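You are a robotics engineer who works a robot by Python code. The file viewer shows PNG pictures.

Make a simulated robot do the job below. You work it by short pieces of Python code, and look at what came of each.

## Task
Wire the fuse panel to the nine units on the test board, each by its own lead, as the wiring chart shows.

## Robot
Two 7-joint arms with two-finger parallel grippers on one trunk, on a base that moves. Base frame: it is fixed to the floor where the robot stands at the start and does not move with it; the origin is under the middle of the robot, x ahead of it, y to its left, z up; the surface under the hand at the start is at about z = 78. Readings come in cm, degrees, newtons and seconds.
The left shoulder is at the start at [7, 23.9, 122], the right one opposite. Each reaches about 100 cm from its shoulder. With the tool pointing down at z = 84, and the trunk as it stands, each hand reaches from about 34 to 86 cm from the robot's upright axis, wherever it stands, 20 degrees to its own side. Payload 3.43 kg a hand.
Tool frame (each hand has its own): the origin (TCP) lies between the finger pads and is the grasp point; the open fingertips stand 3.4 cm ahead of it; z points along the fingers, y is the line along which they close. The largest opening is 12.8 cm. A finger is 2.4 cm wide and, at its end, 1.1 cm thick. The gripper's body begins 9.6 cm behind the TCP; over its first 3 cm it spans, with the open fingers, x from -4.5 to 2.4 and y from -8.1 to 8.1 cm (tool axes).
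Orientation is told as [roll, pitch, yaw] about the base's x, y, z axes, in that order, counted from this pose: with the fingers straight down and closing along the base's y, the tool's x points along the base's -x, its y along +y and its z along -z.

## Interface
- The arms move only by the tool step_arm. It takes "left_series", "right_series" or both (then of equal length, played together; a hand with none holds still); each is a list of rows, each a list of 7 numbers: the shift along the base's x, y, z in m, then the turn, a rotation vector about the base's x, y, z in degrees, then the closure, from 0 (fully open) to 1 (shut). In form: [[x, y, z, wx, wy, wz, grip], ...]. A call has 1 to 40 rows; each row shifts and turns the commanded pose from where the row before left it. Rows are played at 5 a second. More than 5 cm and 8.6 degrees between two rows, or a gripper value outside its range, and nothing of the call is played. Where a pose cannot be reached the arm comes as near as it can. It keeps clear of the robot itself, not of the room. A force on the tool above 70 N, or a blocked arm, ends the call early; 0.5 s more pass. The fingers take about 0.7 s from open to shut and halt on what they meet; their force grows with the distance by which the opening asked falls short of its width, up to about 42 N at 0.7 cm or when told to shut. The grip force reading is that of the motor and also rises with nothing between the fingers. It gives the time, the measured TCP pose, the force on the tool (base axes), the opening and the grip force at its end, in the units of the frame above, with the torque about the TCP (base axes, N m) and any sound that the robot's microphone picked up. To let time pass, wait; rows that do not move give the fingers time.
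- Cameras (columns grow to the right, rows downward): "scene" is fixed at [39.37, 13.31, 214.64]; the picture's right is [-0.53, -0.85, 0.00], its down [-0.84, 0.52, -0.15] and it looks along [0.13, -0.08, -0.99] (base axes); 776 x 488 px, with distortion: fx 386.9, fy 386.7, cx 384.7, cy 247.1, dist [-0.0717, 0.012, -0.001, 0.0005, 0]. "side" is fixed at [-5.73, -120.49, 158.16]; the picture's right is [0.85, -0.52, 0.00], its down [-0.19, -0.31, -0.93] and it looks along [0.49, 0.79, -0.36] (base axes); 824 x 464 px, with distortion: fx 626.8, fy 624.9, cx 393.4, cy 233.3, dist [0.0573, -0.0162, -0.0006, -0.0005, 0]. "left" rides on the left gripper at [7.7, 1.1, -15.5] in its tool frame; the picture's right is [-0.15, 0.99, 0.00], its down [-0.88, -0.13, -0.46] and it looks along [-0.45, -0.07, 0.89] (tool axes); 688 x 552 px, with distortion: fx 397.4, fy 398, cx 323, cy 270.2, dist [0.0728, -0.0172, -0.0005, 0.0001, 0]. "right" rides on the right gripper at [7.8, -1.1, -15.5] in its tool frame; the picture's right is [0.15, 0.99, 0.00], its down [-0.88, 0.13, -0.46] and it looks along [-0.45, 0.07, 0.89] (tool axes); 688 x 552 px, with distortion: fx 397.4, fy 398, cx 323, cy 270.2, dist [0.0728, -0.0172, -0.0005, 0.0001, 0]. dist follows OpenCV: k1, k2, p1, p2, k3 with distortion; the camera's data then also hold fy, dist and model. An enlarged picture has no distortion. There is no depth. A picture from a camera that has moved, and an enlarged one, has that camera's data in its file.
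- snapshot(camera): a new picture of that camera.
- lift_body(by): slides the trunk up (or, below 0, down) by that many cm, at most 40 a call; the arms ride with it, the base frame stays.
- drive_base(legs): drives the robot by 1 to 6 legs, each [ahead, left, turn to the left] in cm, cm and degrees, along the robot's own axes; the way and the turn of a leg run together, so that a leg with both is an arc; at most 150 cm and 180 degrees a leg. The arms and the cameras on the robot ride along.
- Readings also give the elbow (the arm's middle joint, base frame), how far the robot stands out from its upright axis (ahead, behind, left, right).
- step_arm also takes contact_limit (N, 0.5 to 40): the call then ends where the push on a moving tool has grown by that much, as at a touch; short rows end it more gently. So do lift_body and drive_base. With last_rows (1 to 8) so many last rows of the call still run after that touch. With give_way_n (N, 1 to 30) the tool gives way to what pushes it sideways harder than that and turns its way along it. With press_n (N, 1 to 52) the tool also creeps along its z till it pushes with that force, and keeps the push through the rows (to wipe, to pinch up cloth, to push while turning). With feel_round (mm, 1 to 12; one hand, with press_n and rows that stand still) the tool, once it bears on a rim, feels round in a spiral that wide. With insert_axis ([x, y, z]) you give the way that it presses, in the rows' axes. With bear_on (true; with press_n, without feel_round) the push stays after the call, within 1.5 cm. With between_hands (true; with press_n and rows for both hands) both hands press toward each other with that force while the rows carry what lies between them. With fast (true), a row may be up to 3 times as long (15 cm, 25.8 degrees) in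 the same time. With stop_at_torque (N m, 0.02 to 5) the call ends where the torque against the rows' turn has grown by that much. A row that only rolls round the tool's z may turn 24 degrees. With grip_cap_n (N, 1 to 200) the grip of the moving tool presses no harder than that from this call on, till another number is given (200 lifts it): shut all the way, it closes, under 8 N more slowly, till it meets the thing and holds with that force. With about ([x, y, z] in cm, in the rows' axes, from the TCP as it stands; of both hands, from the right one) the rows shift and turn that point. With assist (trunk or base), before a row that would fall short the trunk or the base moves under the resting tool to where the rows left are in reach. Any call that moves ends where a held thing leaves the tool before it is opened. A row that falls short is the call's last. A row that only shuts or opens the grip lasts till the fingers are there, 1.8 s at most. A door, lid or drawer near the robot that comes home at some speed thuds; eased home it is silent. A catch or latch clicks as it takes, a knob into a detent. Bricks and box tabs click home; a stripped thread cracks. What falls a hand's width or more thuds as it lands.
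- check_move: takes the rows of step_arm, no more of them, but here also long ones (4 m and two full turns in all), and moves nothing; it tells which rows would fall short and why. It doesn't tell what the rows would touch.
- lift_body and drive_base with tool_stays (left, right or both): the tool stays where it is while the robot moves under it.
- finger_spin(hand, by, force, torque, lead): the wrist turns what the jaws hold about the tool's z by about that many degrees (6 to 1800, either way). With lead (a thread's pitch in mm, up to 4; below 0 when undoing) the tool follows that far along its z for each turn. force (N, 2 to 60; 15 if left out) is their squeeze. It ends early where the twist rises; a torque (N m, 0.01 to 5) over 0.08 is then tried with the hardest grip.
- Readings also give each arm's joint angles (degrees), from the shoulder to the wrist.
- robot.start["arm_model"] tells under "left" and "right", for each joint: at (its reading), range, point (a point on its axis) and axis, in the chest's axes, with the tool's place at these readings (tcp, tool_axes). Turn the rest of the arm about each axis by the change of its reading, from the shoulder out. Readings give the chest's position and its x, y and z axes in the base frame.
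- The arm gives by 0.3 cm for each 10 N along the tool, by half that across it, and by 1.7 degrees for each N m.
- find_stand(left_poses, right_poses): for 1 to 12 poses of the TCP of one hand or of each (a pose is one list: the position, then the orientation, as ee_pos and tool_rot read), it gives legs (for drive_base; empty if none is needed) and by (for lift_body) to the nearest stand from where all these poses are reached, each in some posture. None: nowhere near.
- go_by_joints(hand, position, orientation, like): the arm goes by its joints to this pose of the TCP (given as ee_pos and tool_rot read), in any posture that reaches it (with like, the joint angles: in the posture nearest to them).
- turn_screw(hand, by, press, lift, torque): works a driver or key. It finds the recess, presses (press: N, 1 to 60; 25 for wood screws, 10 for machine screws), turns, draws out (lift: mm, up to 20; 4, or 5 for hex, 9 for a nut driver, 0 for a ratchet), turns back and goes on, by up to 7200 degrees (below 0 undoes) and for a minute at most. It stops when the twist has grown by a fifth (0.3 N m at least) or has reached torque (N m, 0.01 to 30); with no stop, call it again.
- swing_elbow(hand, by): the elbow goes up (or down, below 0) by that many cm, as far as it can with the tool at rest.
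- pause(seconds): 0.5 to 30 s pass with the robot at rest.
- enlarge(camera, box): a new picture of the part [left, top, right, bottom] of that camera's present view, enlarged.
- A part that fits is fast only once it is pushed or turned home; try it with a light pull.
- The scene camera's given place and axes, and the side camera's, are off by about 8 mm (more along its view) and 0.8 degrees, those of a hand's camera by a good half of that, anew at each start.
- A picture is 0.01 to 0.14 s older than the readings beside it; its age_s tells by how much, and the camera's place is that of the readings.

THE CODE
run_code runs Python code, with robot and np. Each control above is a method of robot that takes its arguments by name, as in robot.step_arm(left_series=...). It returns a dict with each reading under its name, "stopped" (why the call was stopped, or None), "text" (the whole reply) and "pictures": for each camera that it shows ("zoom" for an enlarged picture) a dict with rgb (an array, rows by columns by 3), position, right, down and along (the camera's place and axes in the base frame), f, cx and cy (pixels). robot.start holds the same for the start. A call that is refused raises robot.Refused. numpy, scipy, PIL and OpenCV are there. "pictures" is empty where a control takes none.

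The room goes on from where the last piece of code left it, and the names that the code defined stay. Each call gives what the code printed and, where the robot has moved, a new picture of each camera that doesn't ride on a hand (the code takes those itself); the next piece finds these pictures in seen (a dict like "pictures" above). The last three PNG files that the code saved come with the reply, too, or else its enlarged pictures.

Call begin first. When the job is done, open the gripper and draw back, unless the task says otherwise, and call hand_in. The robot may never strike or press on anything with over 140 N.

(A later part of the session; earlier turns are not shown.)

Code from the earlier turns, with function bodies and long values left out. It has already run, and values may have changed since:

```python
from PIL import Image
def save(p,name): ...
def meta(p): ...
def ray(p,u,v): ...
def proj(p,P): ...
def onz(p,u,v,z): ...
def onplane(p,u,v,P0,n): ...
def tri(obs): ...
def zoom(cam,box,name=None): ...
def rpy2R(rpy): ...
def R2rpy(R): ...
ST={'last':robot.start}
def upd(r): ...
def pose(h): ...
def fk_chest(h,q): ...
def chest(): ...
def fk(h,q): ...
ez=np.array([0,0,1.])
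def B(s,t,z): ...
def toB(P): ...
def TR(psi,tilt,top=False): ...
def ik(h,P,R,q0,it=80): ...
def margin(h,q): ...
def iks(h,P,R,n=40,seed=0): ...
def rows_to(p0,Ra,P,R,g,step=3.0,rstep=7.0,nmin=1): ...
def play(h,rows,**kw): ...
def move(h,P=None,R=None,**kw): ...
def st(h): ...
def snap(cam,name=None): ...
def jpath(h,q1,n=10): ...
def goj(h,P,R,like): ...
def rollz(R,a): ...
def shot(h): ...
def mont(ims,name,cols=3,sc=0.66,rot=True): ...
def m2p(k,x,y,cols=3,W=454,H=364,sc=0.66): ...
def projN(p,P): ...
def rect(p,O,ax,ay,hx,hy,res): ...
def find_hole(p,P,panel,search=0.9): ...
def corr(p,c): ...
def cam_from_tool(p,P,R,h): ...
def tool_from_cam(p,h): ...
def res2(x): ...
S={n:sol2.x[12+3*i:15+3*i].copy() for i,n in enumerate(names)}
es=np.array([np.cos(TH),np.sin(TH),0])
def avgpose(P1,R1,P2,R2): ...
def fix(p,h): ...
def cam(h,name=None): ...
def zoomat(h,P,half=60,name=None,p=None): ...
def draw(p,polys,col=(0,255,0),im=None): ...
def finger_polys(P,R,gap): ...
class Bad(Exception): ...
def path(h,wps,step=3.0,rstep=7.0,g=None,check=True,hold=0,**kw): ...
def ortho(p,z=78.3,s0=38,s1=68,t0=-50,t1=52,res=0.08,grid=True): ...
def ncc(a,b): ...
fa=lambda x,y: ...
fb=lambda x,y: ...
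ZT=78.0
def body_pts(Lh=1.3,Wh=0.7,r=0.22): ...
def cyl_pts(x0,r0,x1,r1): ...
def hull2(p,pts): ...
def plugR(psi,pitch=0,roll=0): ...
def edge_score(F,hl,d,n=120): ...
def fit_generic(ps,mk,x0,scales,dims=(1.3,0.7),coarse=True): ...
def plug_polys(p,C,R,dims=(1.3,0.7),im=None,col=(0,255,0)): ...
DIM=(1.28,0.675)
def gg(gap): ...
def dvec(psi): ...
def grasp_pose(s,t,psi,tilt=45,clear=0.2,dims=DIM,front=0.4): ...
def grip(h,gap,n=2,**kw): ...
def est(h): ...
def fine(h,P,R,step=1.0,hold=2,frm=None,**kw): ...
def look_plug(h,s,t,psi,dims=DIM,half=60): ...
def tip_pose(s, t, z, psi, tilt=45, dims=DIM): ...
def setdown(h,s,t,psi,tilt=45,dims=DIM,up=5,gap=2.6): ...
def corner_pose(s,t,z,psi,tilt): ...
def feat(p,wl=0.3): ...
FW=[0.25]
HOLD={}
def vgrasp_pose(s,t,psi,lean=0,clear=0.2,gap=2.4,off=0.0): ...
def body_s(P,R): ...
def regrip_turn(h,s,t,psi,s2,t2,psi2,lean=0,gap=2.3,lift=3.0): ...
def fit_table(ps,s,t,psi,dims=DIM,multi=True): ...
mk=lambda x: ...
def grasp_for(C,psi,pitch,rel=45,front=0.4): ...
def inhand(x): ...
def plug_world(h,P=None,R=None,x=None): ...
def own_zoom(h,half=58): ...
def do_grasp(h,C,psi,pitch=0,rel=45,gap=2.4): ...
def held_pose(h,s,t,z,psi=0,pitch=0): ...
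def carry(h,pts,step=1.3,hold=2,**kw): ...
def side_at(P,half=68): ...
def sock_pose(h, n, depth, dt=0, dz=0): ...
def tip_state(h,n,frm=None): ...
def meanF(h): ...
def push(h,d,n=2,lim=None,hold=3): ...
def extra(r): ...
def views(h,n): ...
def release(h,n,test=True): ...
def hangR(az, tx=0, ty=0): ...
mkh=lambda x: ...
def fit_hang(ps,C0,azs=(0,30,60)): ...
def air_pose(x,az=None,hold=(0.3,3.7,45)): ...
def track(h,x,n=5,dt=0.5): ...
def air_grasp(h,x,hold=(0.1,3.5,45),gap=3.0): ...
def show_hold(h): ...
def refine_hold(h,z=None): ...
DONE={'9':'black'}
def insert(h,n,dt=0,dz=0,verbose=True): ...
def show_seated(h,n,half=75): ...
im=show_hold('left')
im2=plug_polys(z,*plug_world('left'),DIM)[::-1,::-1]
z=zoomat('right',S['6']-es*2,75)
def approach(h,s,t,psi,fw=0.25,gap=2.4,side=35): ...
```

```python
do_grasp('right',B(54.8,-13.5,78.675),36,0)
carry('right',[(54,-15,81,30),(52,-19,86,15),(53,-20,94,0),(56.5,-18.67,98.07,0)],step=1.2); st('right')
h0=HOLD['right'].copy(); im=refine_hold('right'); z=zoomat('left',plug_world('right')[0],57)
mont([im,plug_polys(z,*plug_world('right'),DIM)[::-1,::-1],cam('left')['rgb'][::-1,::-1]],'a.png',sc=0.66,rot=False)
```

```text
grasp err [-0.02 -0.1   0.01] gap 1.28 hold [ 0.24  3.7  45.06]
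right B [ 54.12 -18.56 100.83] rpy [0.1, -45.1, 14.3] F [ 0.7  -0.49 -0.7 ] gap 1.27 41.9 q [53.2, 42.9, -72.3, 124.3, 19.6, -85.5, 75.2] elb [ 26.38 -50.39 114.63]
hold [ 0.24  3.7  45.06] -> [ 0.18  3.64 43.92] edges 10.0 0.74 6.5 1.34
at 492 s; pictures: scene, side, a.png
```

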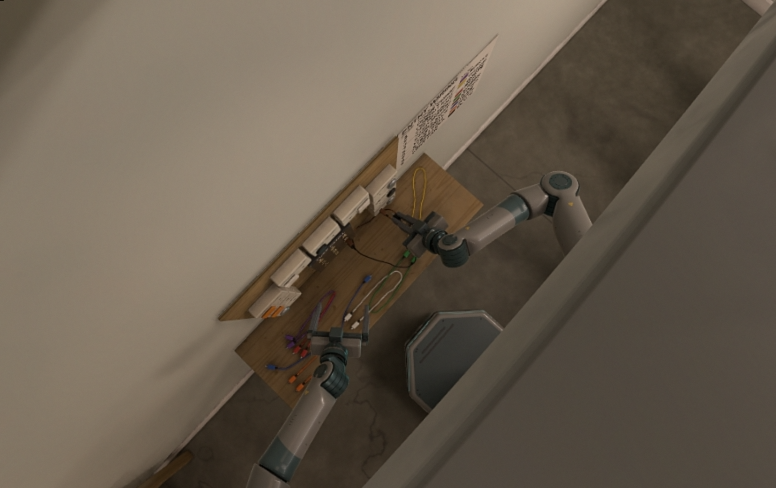

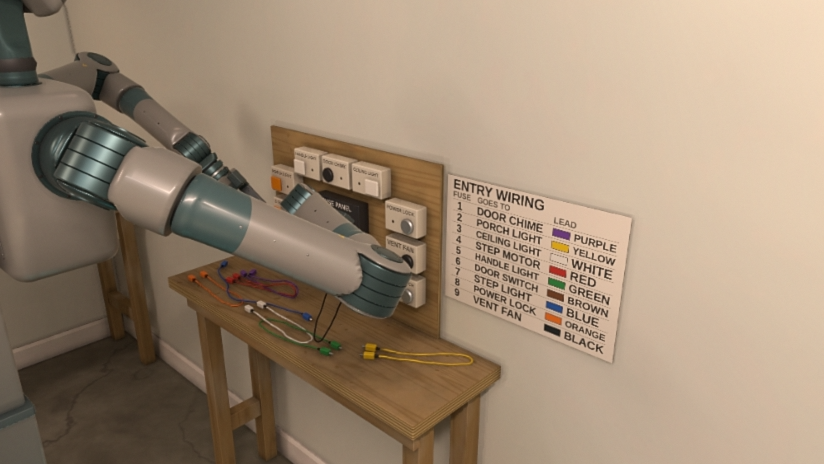

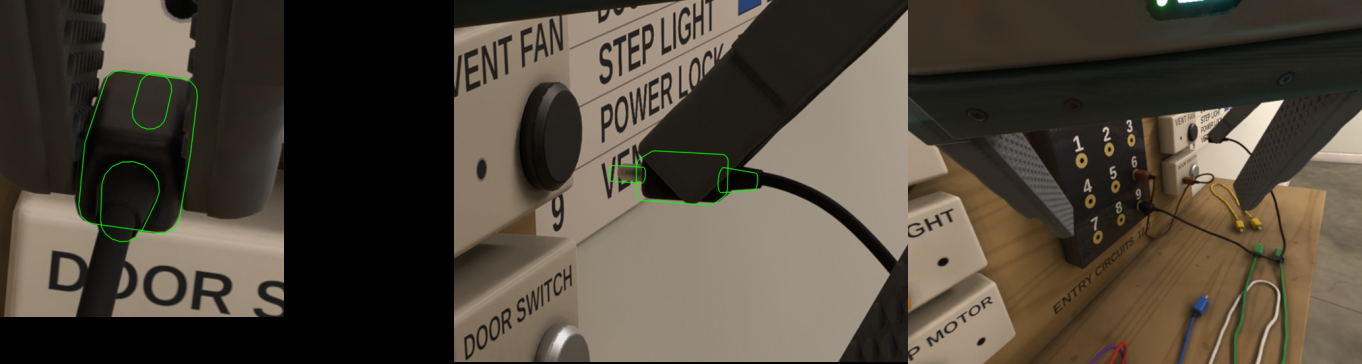

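```python
insert('right','VF',verbose=False); release('right','VF'); DONE['VF']='black'
z=zoomat('left',S['VF']-es*2,57); im=plug_polys(z,S['VF']-es*DIM[0],plugR(0),DIM)[::-1,::-1]
move('right',B(44,-34,104),TR(40,42),g=0)
move('left',B(48,12,108),TR(0,-5),hold=2); st('left')
v=cam('left'); Image.fromarray(ortho(v,z=78.5,t0=-25,t1=52,s0=36,res=0.06)).save('b.png')
mont([im,cam('right')['rgb'][::-1,::-1]],'a.png',sc=0.8,rot=False)
```

```text
snap; last [ 1.25 -0.02 -0.17] [-18.4  -2.3   1.6] peak lateral 2.6
pull test [ 0.87 -0.4   0.34] depth [ 1.26 -0.02 -0.12]
left B [ 47.89  11.87 108.04] rpy [-0.1, 5.0, 14.5] F [0.53 0.07 0.4 ] gap 12.78 0.1 q [109.3, 24.7, -121.2, 103.1, 108.4, -66.1, 67.8] elb [ 35.7   39.72 145.75]
at 520 s; pictures: scene, side, b.png, a.png
```

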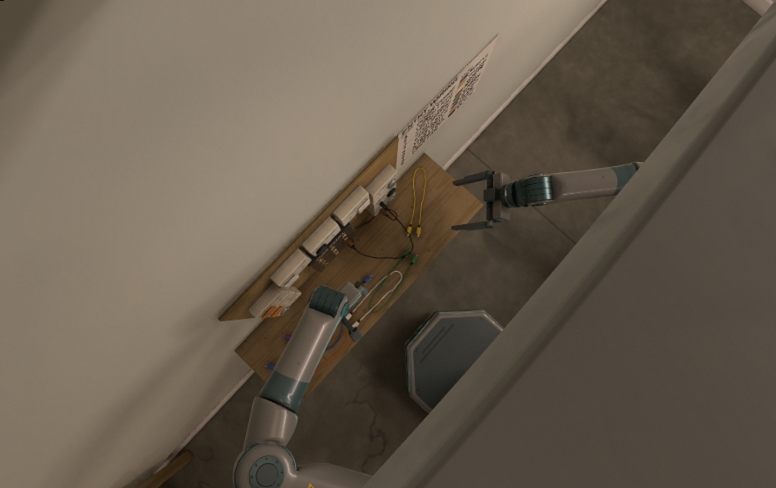

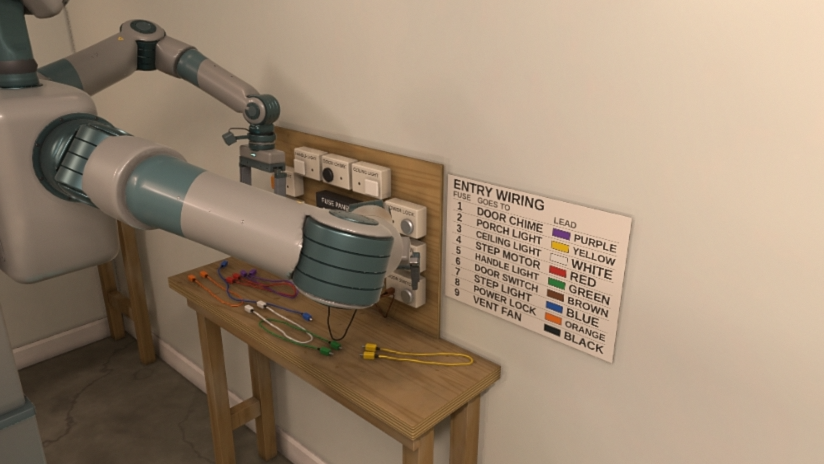

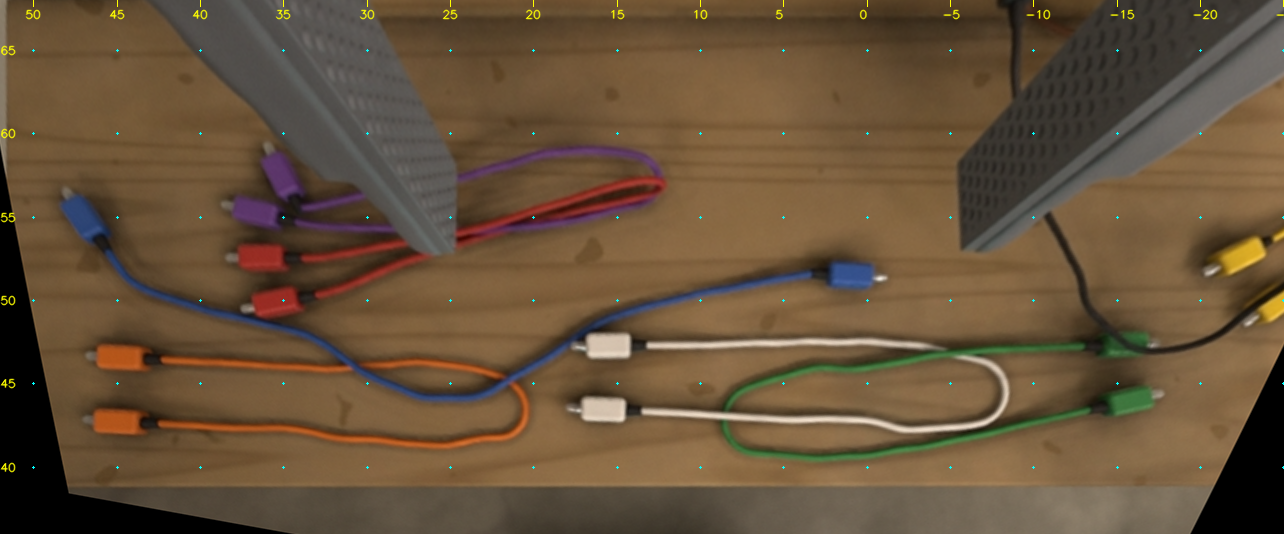

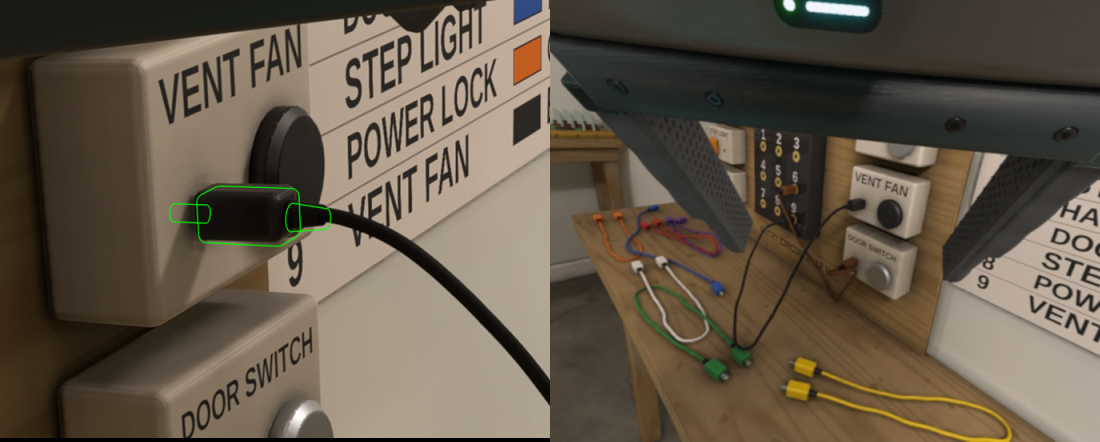

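```python
move('left',B(55,37,92),TR(0,0),hold=2)
z=zoomat('left',B(53,35.5,78.7),80); FW[0]=0.25
im=ortho(z,z=78.9,t0=29,t1=42,s0=46,s1=61,res=0.02)
PL_={}
for n,g in dict(R1=(49.9,35.5,100),R2=(52.6,36.3,90),P1=(55.3,36.7,78),P2=(57.6,35,22)).items():
    x,sc_,_=fit_table([z],*g); PL_[n]=x; print(n,x,round(sc_,2))
Image.fromarray(im).save('a.png')
```

```text
R1 [ 49.89  35.09 100.46] 0.91
R2 [52.49 35.97 90.19] 0.94
P1 [55.18 36.29 77.35] 0.91
P2 [57.39 34.88 27.18] 0.58
at 523 s; pictures: scene, side, a.png
```

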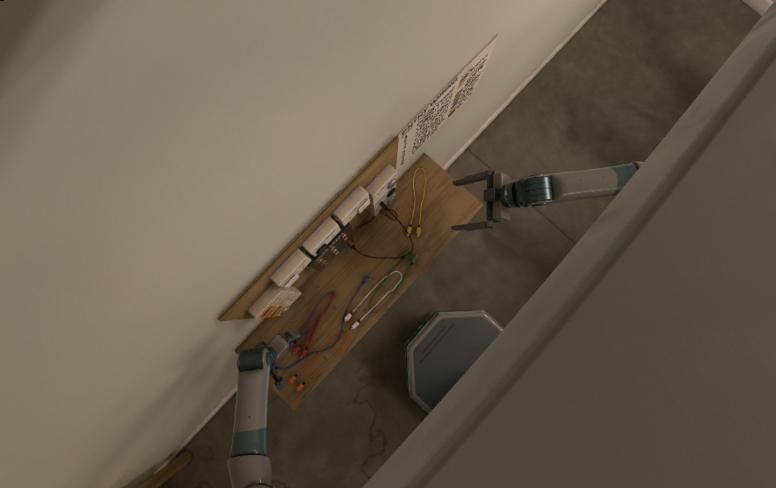

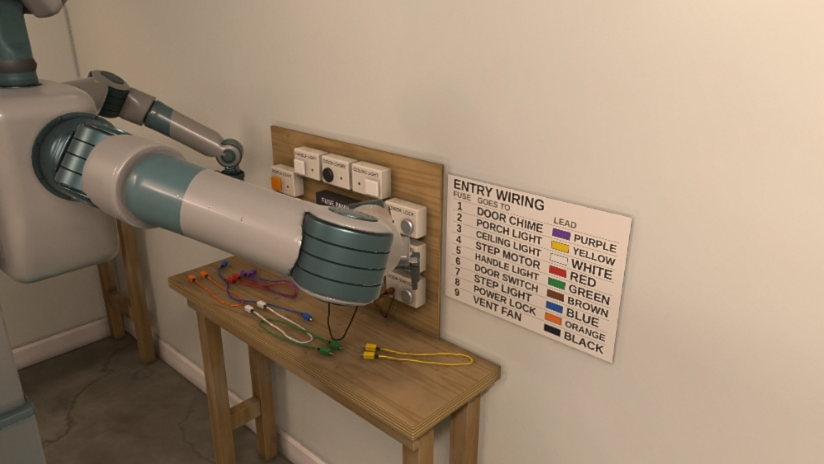

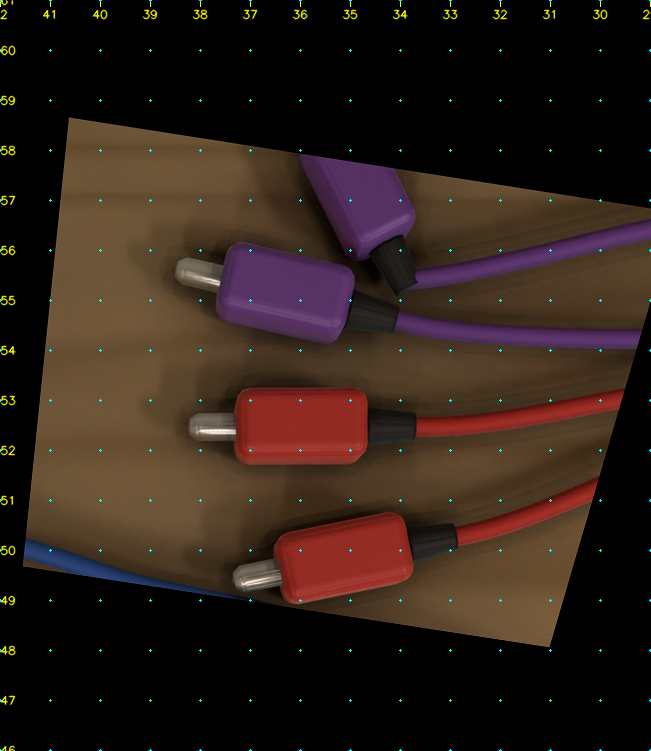

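```python
move('left',B(50,15,95),TR(-45,20))
x=approach('left',51.5,0.9,-97,side=-35); st('left')
```

```text
flat [ 51.37   1.04 -93.09] 0.73 free [ 51.38   1.26  78.88 -93.28  -0.78   0.73] 0.93
left B [51.9   3.22 85.41] rpy [-0.2, -44.8, -82.7] F [-0.9  -0.29  1.1 ] gap 2.41 0.0 q [64.1, 28.7, -96.9, 76.3, 118.8, -42.2, -74.5] elb [ 32.49  42.3  116.79]
at 529 s; pictures: scene, side, a.png
```

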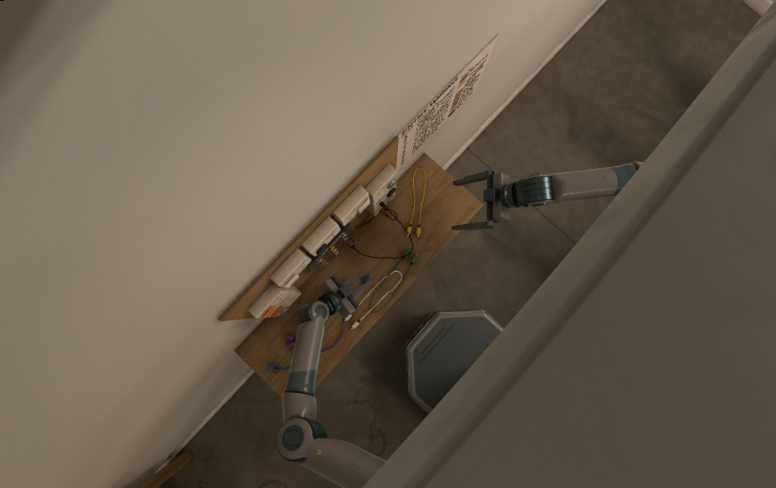

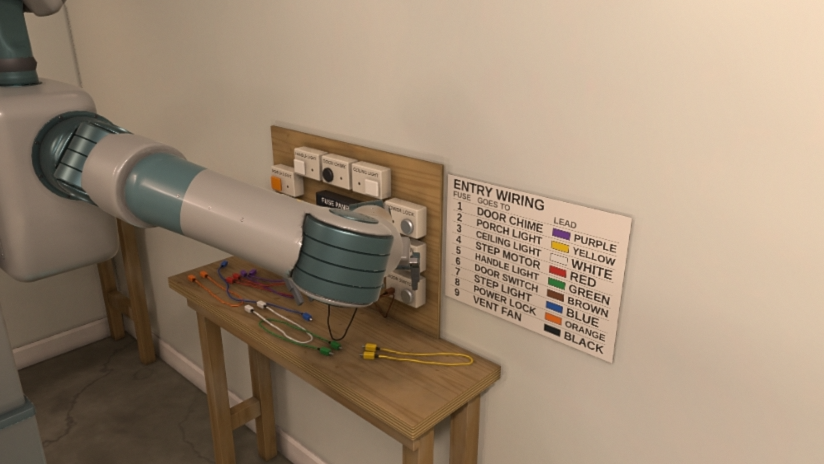

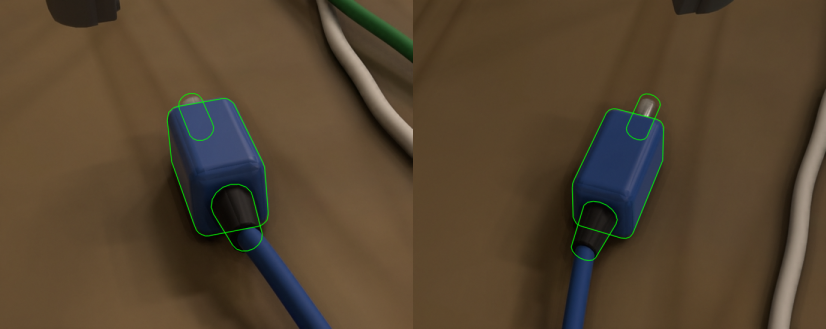

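```python
do_grasp('left',B(51.37,1.05,78.675),-93.2,0)
carry('left',[(51.5,2,83,-90),(53,6,89,-45),(56.5,6.95,90.57,0)],step=1.2); st('left')
move('right',B(46,-18,104),TR(55,38),hold=2)
def check_hold(h,other=True):
    o='left' if h=='right' else 'right'
    h0=HOLD[h].copy(); refine_hold(h)
    if abs(HOLD[h][2]-h0[2])>2.5: print('large pitch change')
    ims=[show_hold(h)]
    if other:
        z=zoomat(o,plug_world(h)[0],57); ims+=[plug_polys(z,*plug_world(h),DIM)[::-1,::-1],cam(o)['rgb'][::-1,::-1]]
    mont(ims,'a.png',sc=0.62,rot=False)
check_hold('left')
```

```text
grasp err [-0.11  0.05  0.  ] gap 1.27 hold [ 0.27  3.67 45.1 ]
left B [54.03  6.92 93.39] rpy [0.7, -45.0, 13.7] F [ 0.    0.41 -0.3 ] gap 1.27 42.5 q [47.0, 24.6, -75.1, 111.6, 7.9, -87.9, 75.1] elb [ 27.56  39.35 107.68]
hold [ 0.27  3.67 45.1 ] -> [ 0.14  3.55 43.82] edges 19.5 1.68 16.0 1.2
at 540 s; pictures: scene, side, a.png
```

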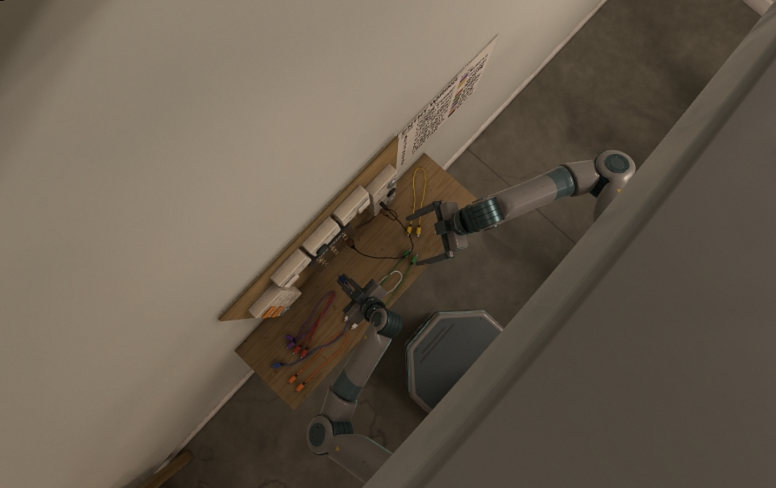

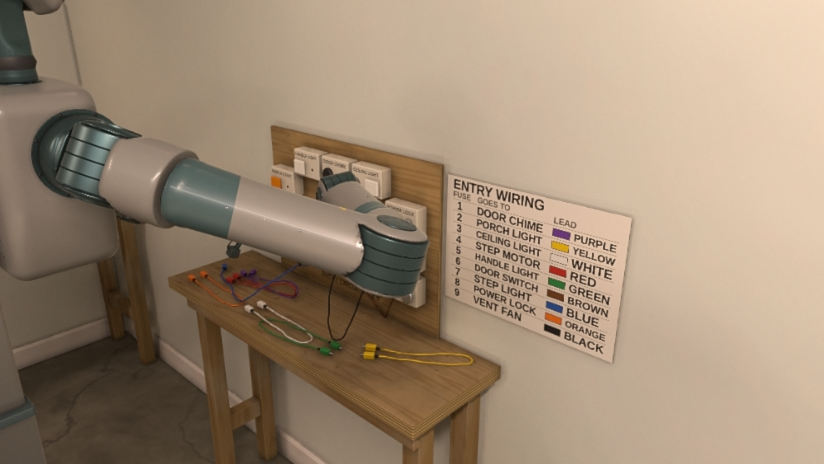

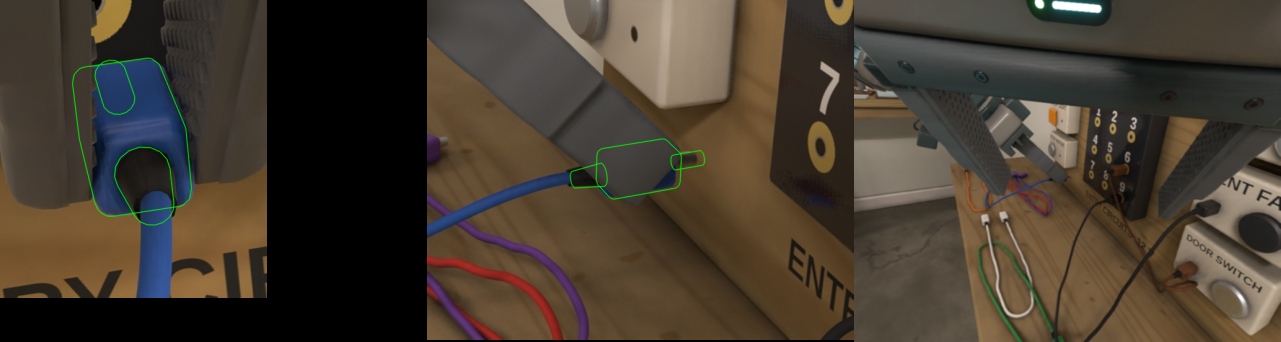

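```python
insert('left','7',verbose=False); release('left','7'); DONE['7']='blue'
im=show_seated('left','7')
move('left',B(51,34,100),TR(0,0),g=0,hold=2); st('left')
v=cam('left'); mont([im,ortho(v,z=78.7,t0=10,t1=53,s0=37,s1=64,res=0.05)],'a.png',sc=0.8,rot=False)
```

```text
snap; last [ 1.19 -0.09  0.03] [-18.8   2.3   1.8] peak lateral 2.7
pull test [ 2.04 -0.65 -0.44] depth [ 1.19 -0.08  0.02]
left B [ 51.11  33.77 100.13] rpy [-0.2, 0.0, 14.3] F [-0.61 -0.36 -0.2 ] gap 12.8 0.1 q [57.7, 48.4, -58.1, 99.8, 70.4, -99.4, 43.0] elb [ 24.26  54.43 119.29]
at 566 s; pictures: scene, side, a.png
```

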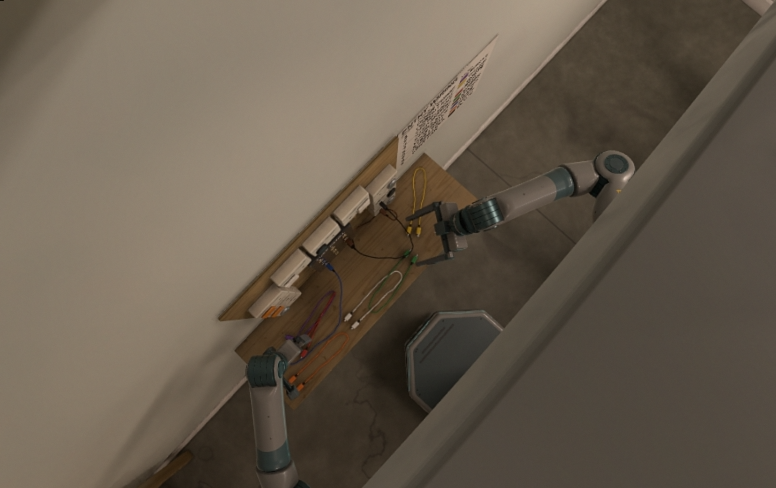

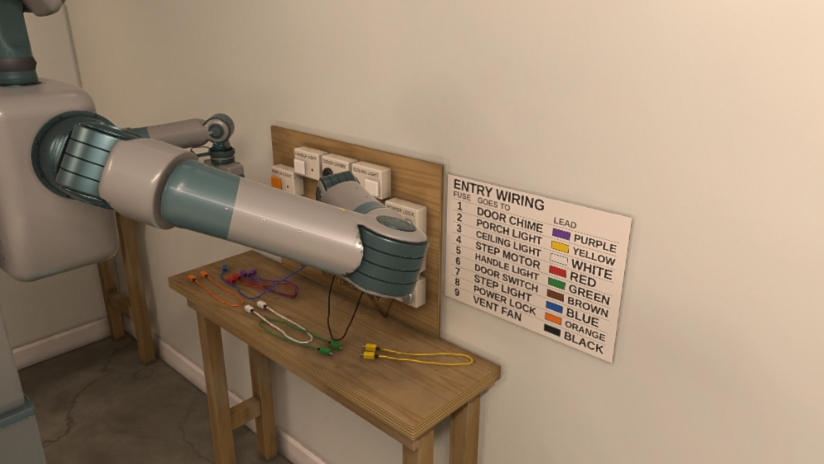

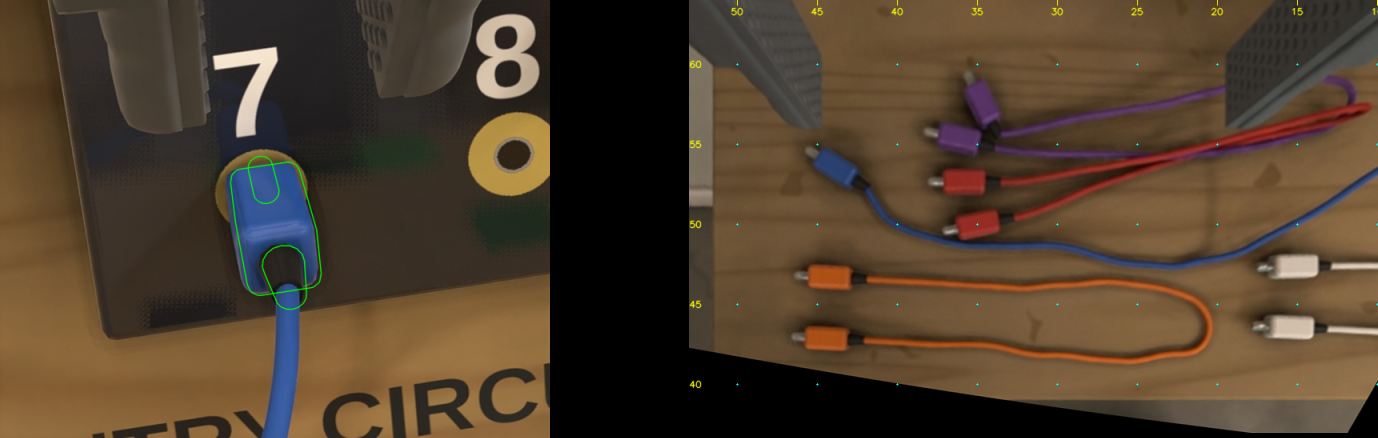

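```python
P,R=vgrasp_pose(52.49,37.6,90); print(body_s(P,R))
move('left',P+4*ez,R,g=gg(1.75),hold=3); st('left')
x,im,z=look_plug('left',52.49,35.97,90,half=75)
Pe,Re=z['tcp'],z['R']; Pt,_=vgrasp_pose(x[0],x[1]+1.65,90)
im=draw(z,[[Pt+R@np.array([a,sg*b,3.4]) for a,b in [(1.2,.875),(1.2,1.975),(-1.2,1.975),(-1.2,.875),(1.2,.875)]] for sg in(1,-1)],(255,255,0),im)
mont([im],'a.png',sc=0.8)
```

```text
(array([60.59, 42.1 , 91.2 ]), np.float64(91.2))
left B [52.35 37.57 85.41] rpy [0.2, -0.3, 104.7] F [ 0.41  0.41 -1.1 ] gap 1.8 0.0 q [42.8, 42.8, -50.7, 84.5, 57.1, -89.8, 119.6] elb [ 21.55  51.46 110.8 ]
plug [52.63 35.97 90.05] 0.87
at 570 s; pictures: scene, side, a.png
```

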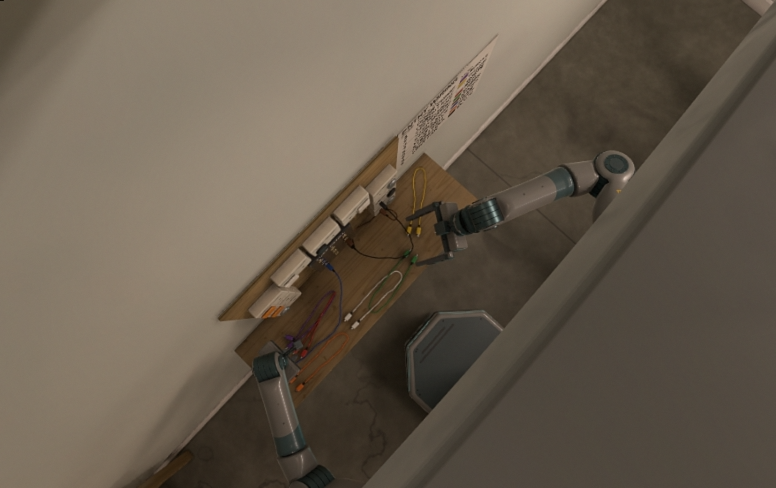

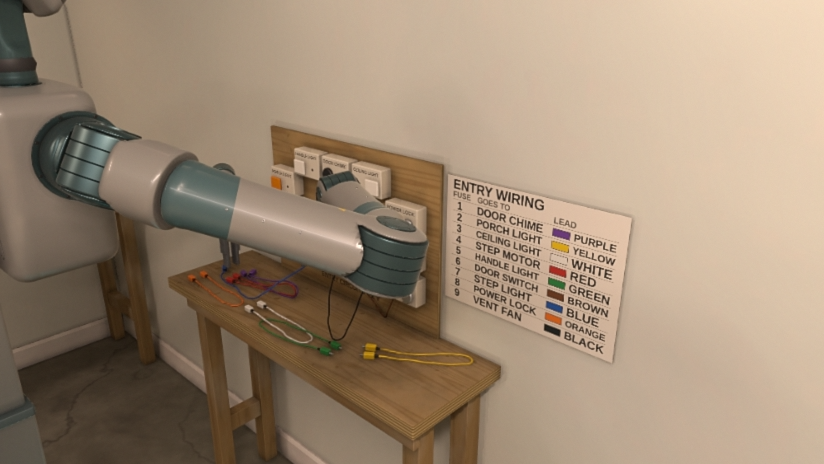

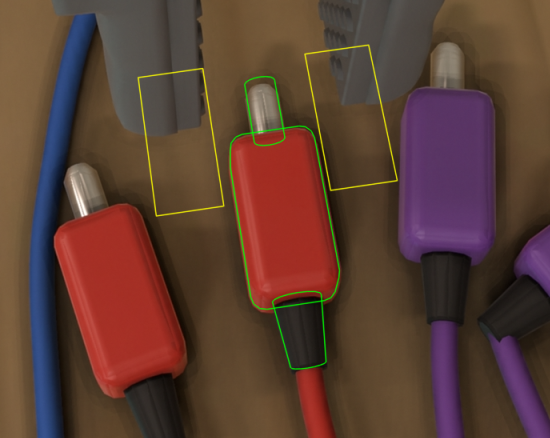

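```python
h='left'
P,R=corner_pose(52.55,36.7,78.25,90,25)
move(h,P+2.5*ez,R,hold=2); fine(h,P+1.6*ez,R)
r=fine(h,P,R,step=0.5,contact_limit=4)
if r['stopped']: raise Bad('touch')
grip(h,0,4); print(ST['last']['left_finger_gap'])
wps=[corner_pose(52.55,37,81.5,90,25),corner_pose(57,40,82,70,25),corner_pose(60.5,43,80.5,50,25)]
print([body_s(*w)[0] for w in wps])
path(h,wps,step=1.0,rstep=4,hold=1)
fine(h,*corner_pose(60.5,43,78.33,50,25),step=0.6,hold=1,contact_limit=5)
grip(h,2.6,3); move(h,pose(h)[0]+4*ez,None,step=1.5,hold=3)
z=zoomat(h,B(58,40,78.7),130); Image.fromarray(ortho(z,z=78.8,t0=30,t1=50,s0=48,s1=66,res=0.035)).save('a.png')
```

```text
STOPPED left stopped in row 4 (left hand): the force on the tool changed by as much as was asked; the commanded pose now lies on the row's line, as far along as the tool got
Traceback (most recent call last):
  File "code79", line 5, in <module>
    if r['stopped']: raise Bad('touch')
                     ^^^^^^^^^^^^^^^^^^
Bad: touch
at 573 s; pictures: scene, side
```

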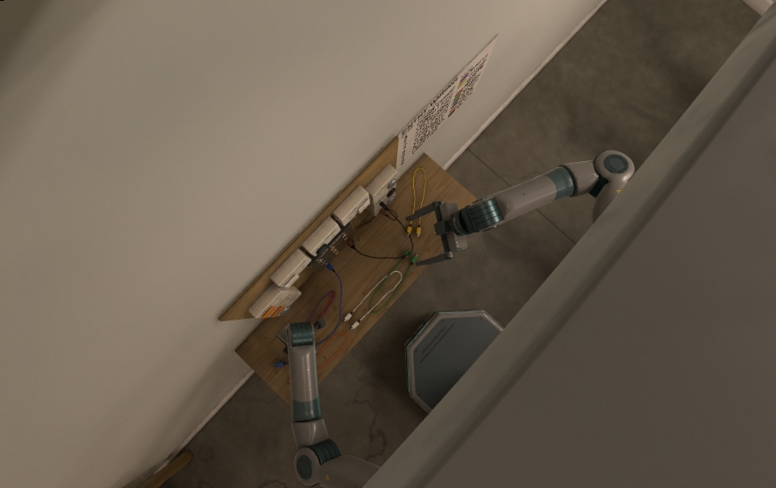

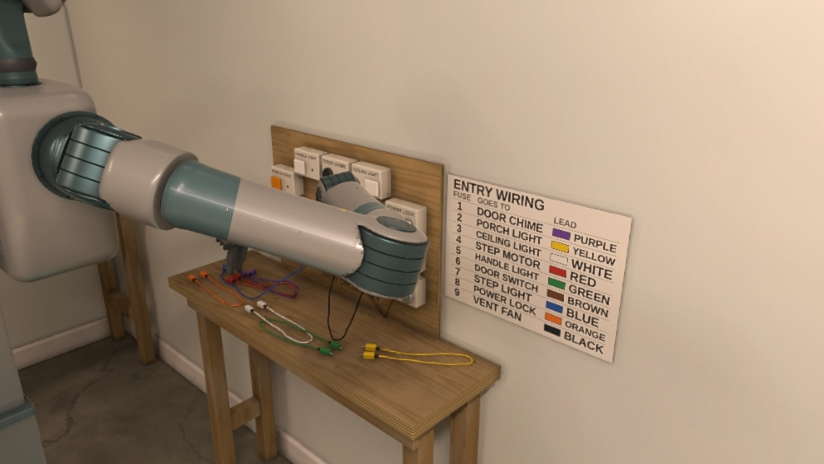

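```python
st('left'); Pe,Re=est('left'); print(toB(Pe-P), toB(Pe+3.4*Re[:,2]+1.2*Re[:,0]))
z=own_zoom('left',70); mont([z['rgb']],'a.png',sc=0.9)
```

```text
left B [52.63 36.17 82.96] rpy [0.0, -25.0, 104.1] F [0.12 0.07 0.3 ] gap 1.8 0.1 q [45.9, 34.1, -62.6, 82.9, 35.7, -101.1, 129.5] elb [ 25.18  46.05 109.3 ]
[ 0.05 -0.1   1.16] [52.6  36.6  79.41]
at 573 s; pictures: a.png
```

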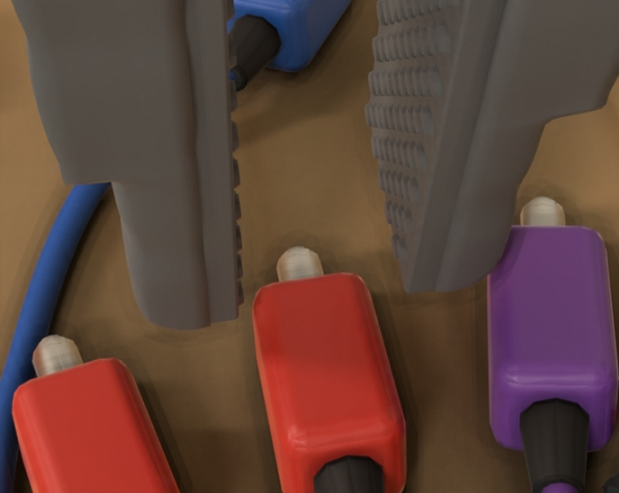

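```python
h='left'
P1_,R=corner_pose(52.45,38.1,79.8,90,25); fine(h,P1_,R,step=0.7)
P1_,R=corner_pose(52.45,38.1,78.3,90,25); r=fine(h,P1_,R,step=0.5,contact_limit=4)
if r['stopped']: raise Bad('touch')
P,R=corner_pose(52.45,36.5,78.3,90,25); r=fine(h,P,R,step=0.4,contact_limit=4)
z0=own_zoom('left',70)
grip(h,0,4); g=ST['last']['left_finger_gap']; print(g)
if not 1.15<g<1.5: mont([z0['rgb']],'a.png'); raise Bad('gap')
wps=[corner_pose(52.55,37,81.5,90,25),corner_pose(57,40,82,70,25),corner_pose(60.5,43,80.5,50,25)]
print([body_s(*w)[0] for w in wps])
path(h,wps,step=1.0,rstep=4,hold=1)
fine(h,*corner_pose(60.5,43,78.38,50,25),step=0.6,hold=1,contact_limit=5)
grip(h,2.6,3); move(h,pose(h)[0]+4*ez,None,step=1.5,g=gg(6),hold=3)
z=zoomat(h,B(58,40,78.7),130); mont([z0['rgb'][::-1,::-1],ortho(z,z=78.8,t0=30,t1=50,s0=48,s1=66,res=0.035)],'a.png',sc=0.8,rot=False)
```

```text
1.29
[array([60.65, 30.42, 92.77]), array([64.5 , 36.92, 96.19]), array([66.49, 37.54, 94.69])]
at 586 s; pictures: scene, side, a.png
```

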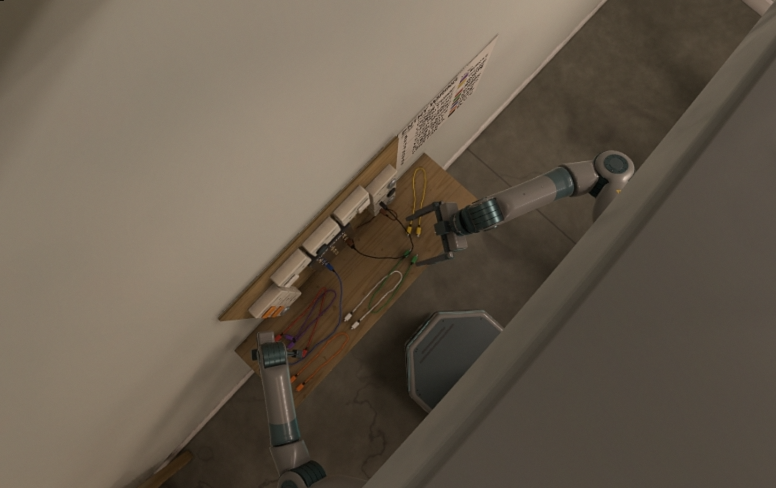

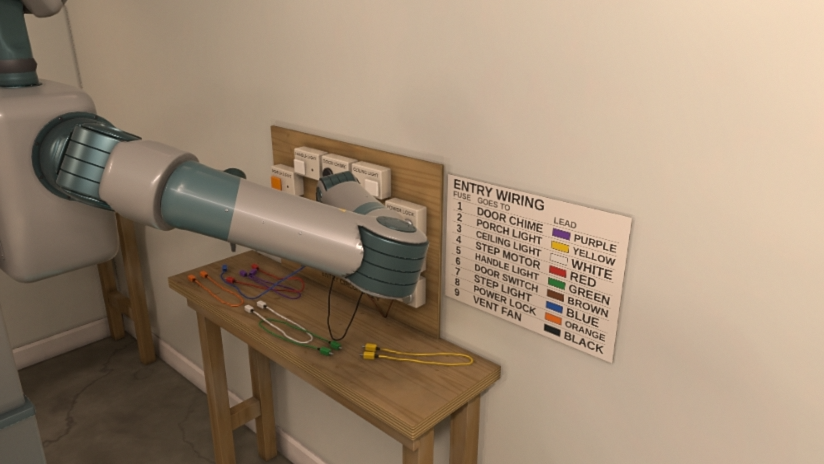

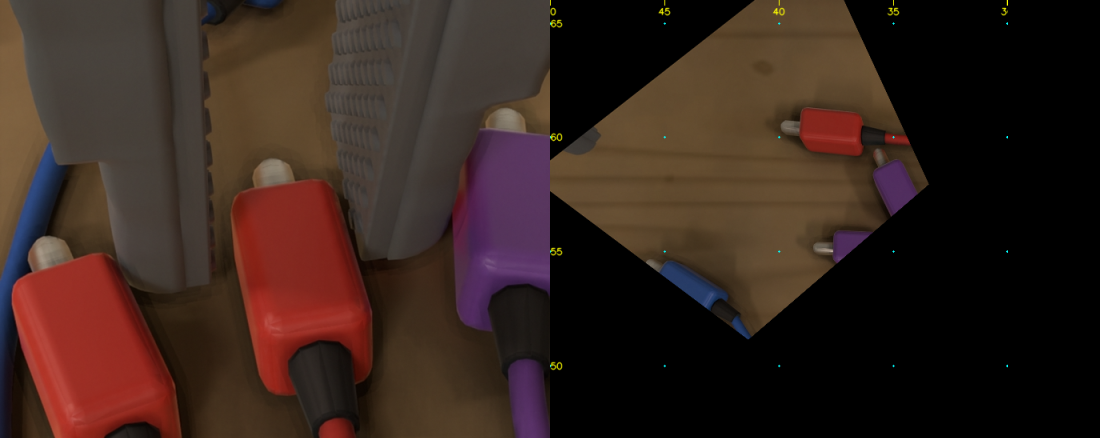

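```python
P,R=grasp_pose(49.9,35.1,100)
path('left',[(B(54,38,90),TR(60,20)),(B(51,35,90),TR(85,25))],hold=2); st('left')
v=cam('left'); 
print(robot.check_move(left_series=rows_to(*pose('left'),P+3*ez,R,0.8)+[[0,0,-0.03,0,0,0,0.8]])['text'])
print(iks('left',P,R,20)[:3])
Image.fromarray(ortho(v,z=78.6,t0=22,t1=50,s0=40,s1=66,res=0.04)).save('a.png')
```

```text
left B [51.03 35.1  89.97] rpy [-0.1, -25.8, 99.6] F [-0.66 -0.14 -0.1 ] gap 5.99 0.1 q [49.1, 37.7, -62.7, 95.3, 39.3, -109.3, 130.1] elb [ 25.42  48.38 111.73]
every row is in reach
[array([  25.82,   -6.84,   -2.42,   70.78,  -50.23, -104.6 ,   94.87]), array([ 26.88, -16.67,  14.49,  70.77, -66.22, -94.03,  88.26]), array([ 28.43, -21.  ,  22.68,  70.77, -73.13, -88.64,  86.26])]
at 588 s; pictures: scene, side, a.png
```

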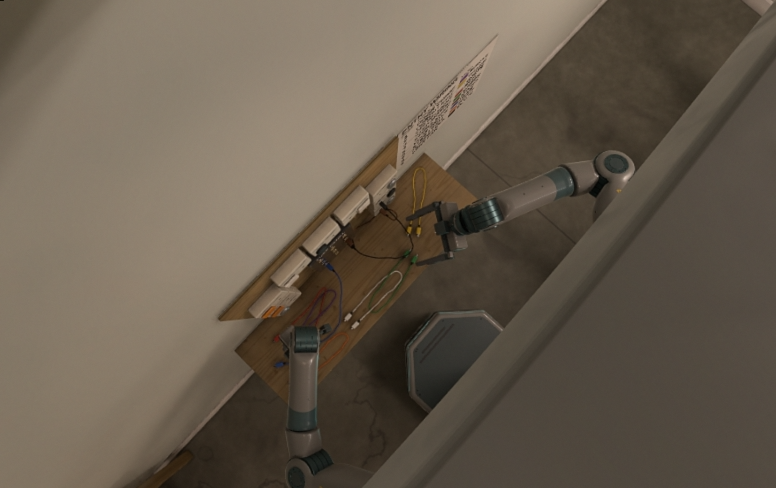

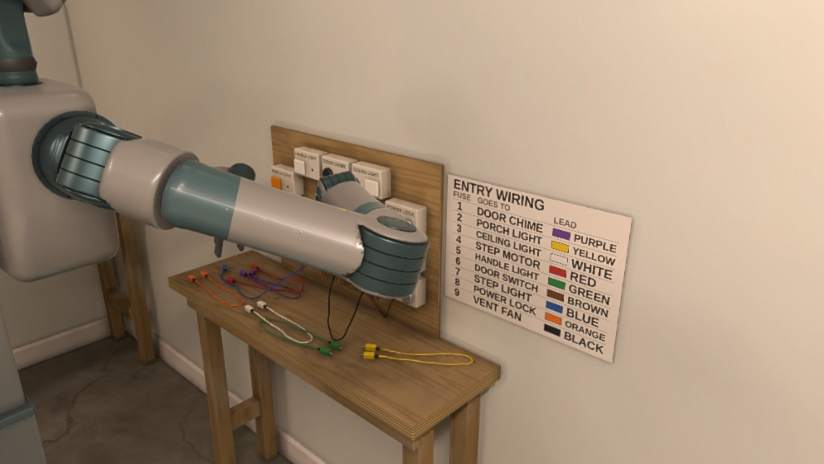

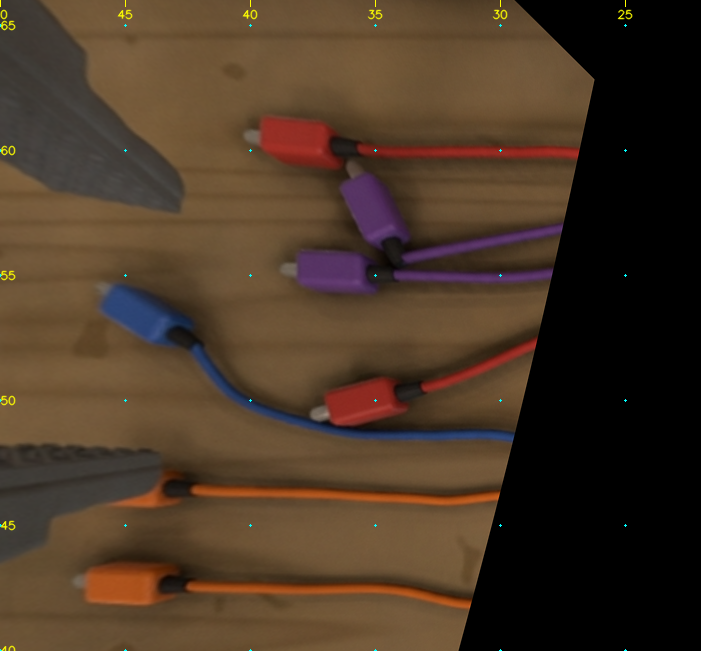

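```python
h='left'
def pinch_move(h,s,t,psi,s2,t2,psi2,tilt=25,clear=0.25,gap=2.2,off=-0.9,lift=1.0):
    d=dvec(psi); c=toB(B(s,t,0)+off*d); P,R=corner_pose(c[0],c[1],ZT+clear,psi,tilt)
    move(h,P+3*ez,R,g=gg(gap),hold=2); fine(h,P+1.6*ez,R)
    r=fine(h,P,R,step=0.5,contact_limit=4)
    if r['stopped']: raise Bad('touch')
    grip(h,0,4); g=ST['last'][h+'_finger_gap']; print('gap',g)
    if not 1.15<g<1.55: raise Bad('gap')
    c=toB(B(s2,t2,0)+off*dvec(psi2)); P2,R2=corner_pose(c[0],c[1],ZT+clear,psi2,tilt)
    path(h,[(P+lift*ez,R),(P2+lift*ez,R2)],step=1.0,rstep=4,hold=1)
    fine(h,P2+0.05*ez,R2,step=0.6,hold=2,contact_limit=5)
    grip(h,2.6,4); move(h,pose(h)[0]+4*ez,None,step=1.5,hold=3)
pinch_move(h,49.9,35.1,100,51.7,34.5,85,clear=0.62,off=-0.6)
P,R=grasp_for(B(51.7,34.5,78.7),88,0,38); move(h,P+4*ez,R,g=gg(2.2),hold=3); st(h)
x,im,z=look_plug(h,51.7,34.5,88,half=85); mont([im],'a.png',sc=0.8)
```

```text
gap 1.26
left B [51.58 32.18 85.57] rpy [0.3, -38.2, 101.9] F [0.   0.41 0.5 ] gap 2.21 0.1 q [48.6, 28.4, -69.9, 85.3, 28.4, -113.5, 134.4] elb [ 27.63  41.96 109.  ]
plug [51.22 34.79 96.59] 0.89
at 599 s; pictures: scene, side, a.png
```

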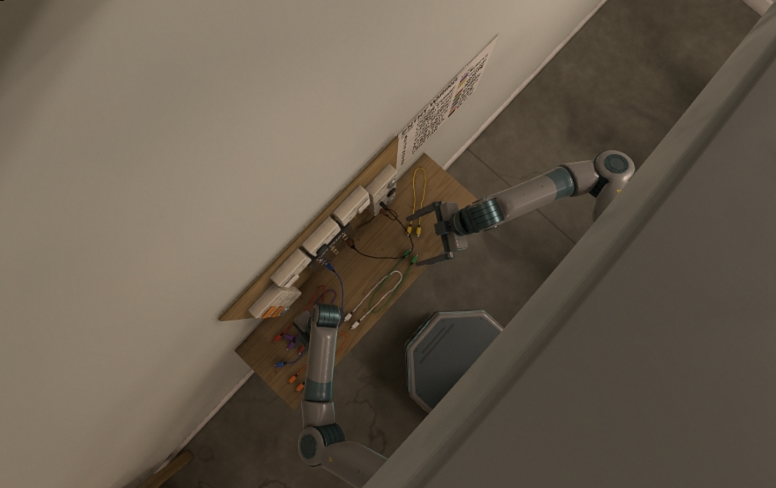

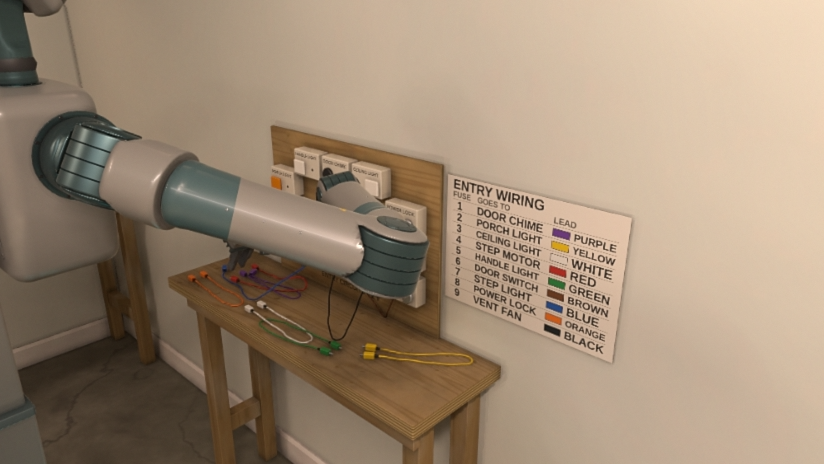

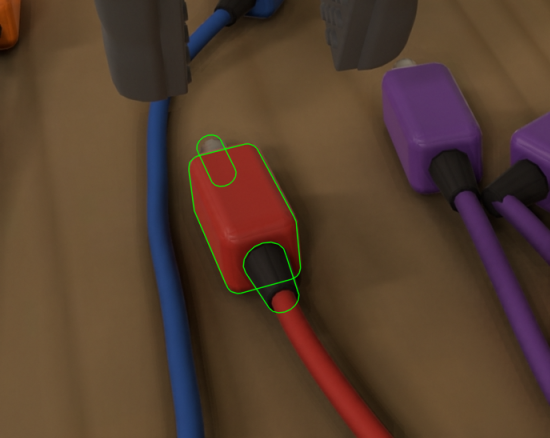

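```python
do_grasp('left',B(51.22,34.79,78.72),96.5,0,rel=36,gap=2.0)
carry('left',[(51.5,34,83,90),(53,30,92,50),(55,25,104,0),(56,22,114,0)],step=1.2,hold=3); st('left')
move('right',B(46,-8,100),TR(68,36),hold=2)
z=zoomat('right',B(56,22,85),120); mont([z['rgb']],'a.png',sc=0.9)
```

```text
grasp err [ 0.   -0.03  0.07] gap 1.27 hold [ 0.08  3.71 35.99]
left B [ 54.01  21.93 116.99] rpy [0.2, -35.5, 13.8] F [ 1.17  0.53 -0.9 ] gap 1.28 42.3 q [78.7, 46.4, -71.2, 124.7, 54.9, -92.6, 70.9] elb [ 28.74  52.95 128.82]
at 614 s; pictures: scene, side, a.png
```

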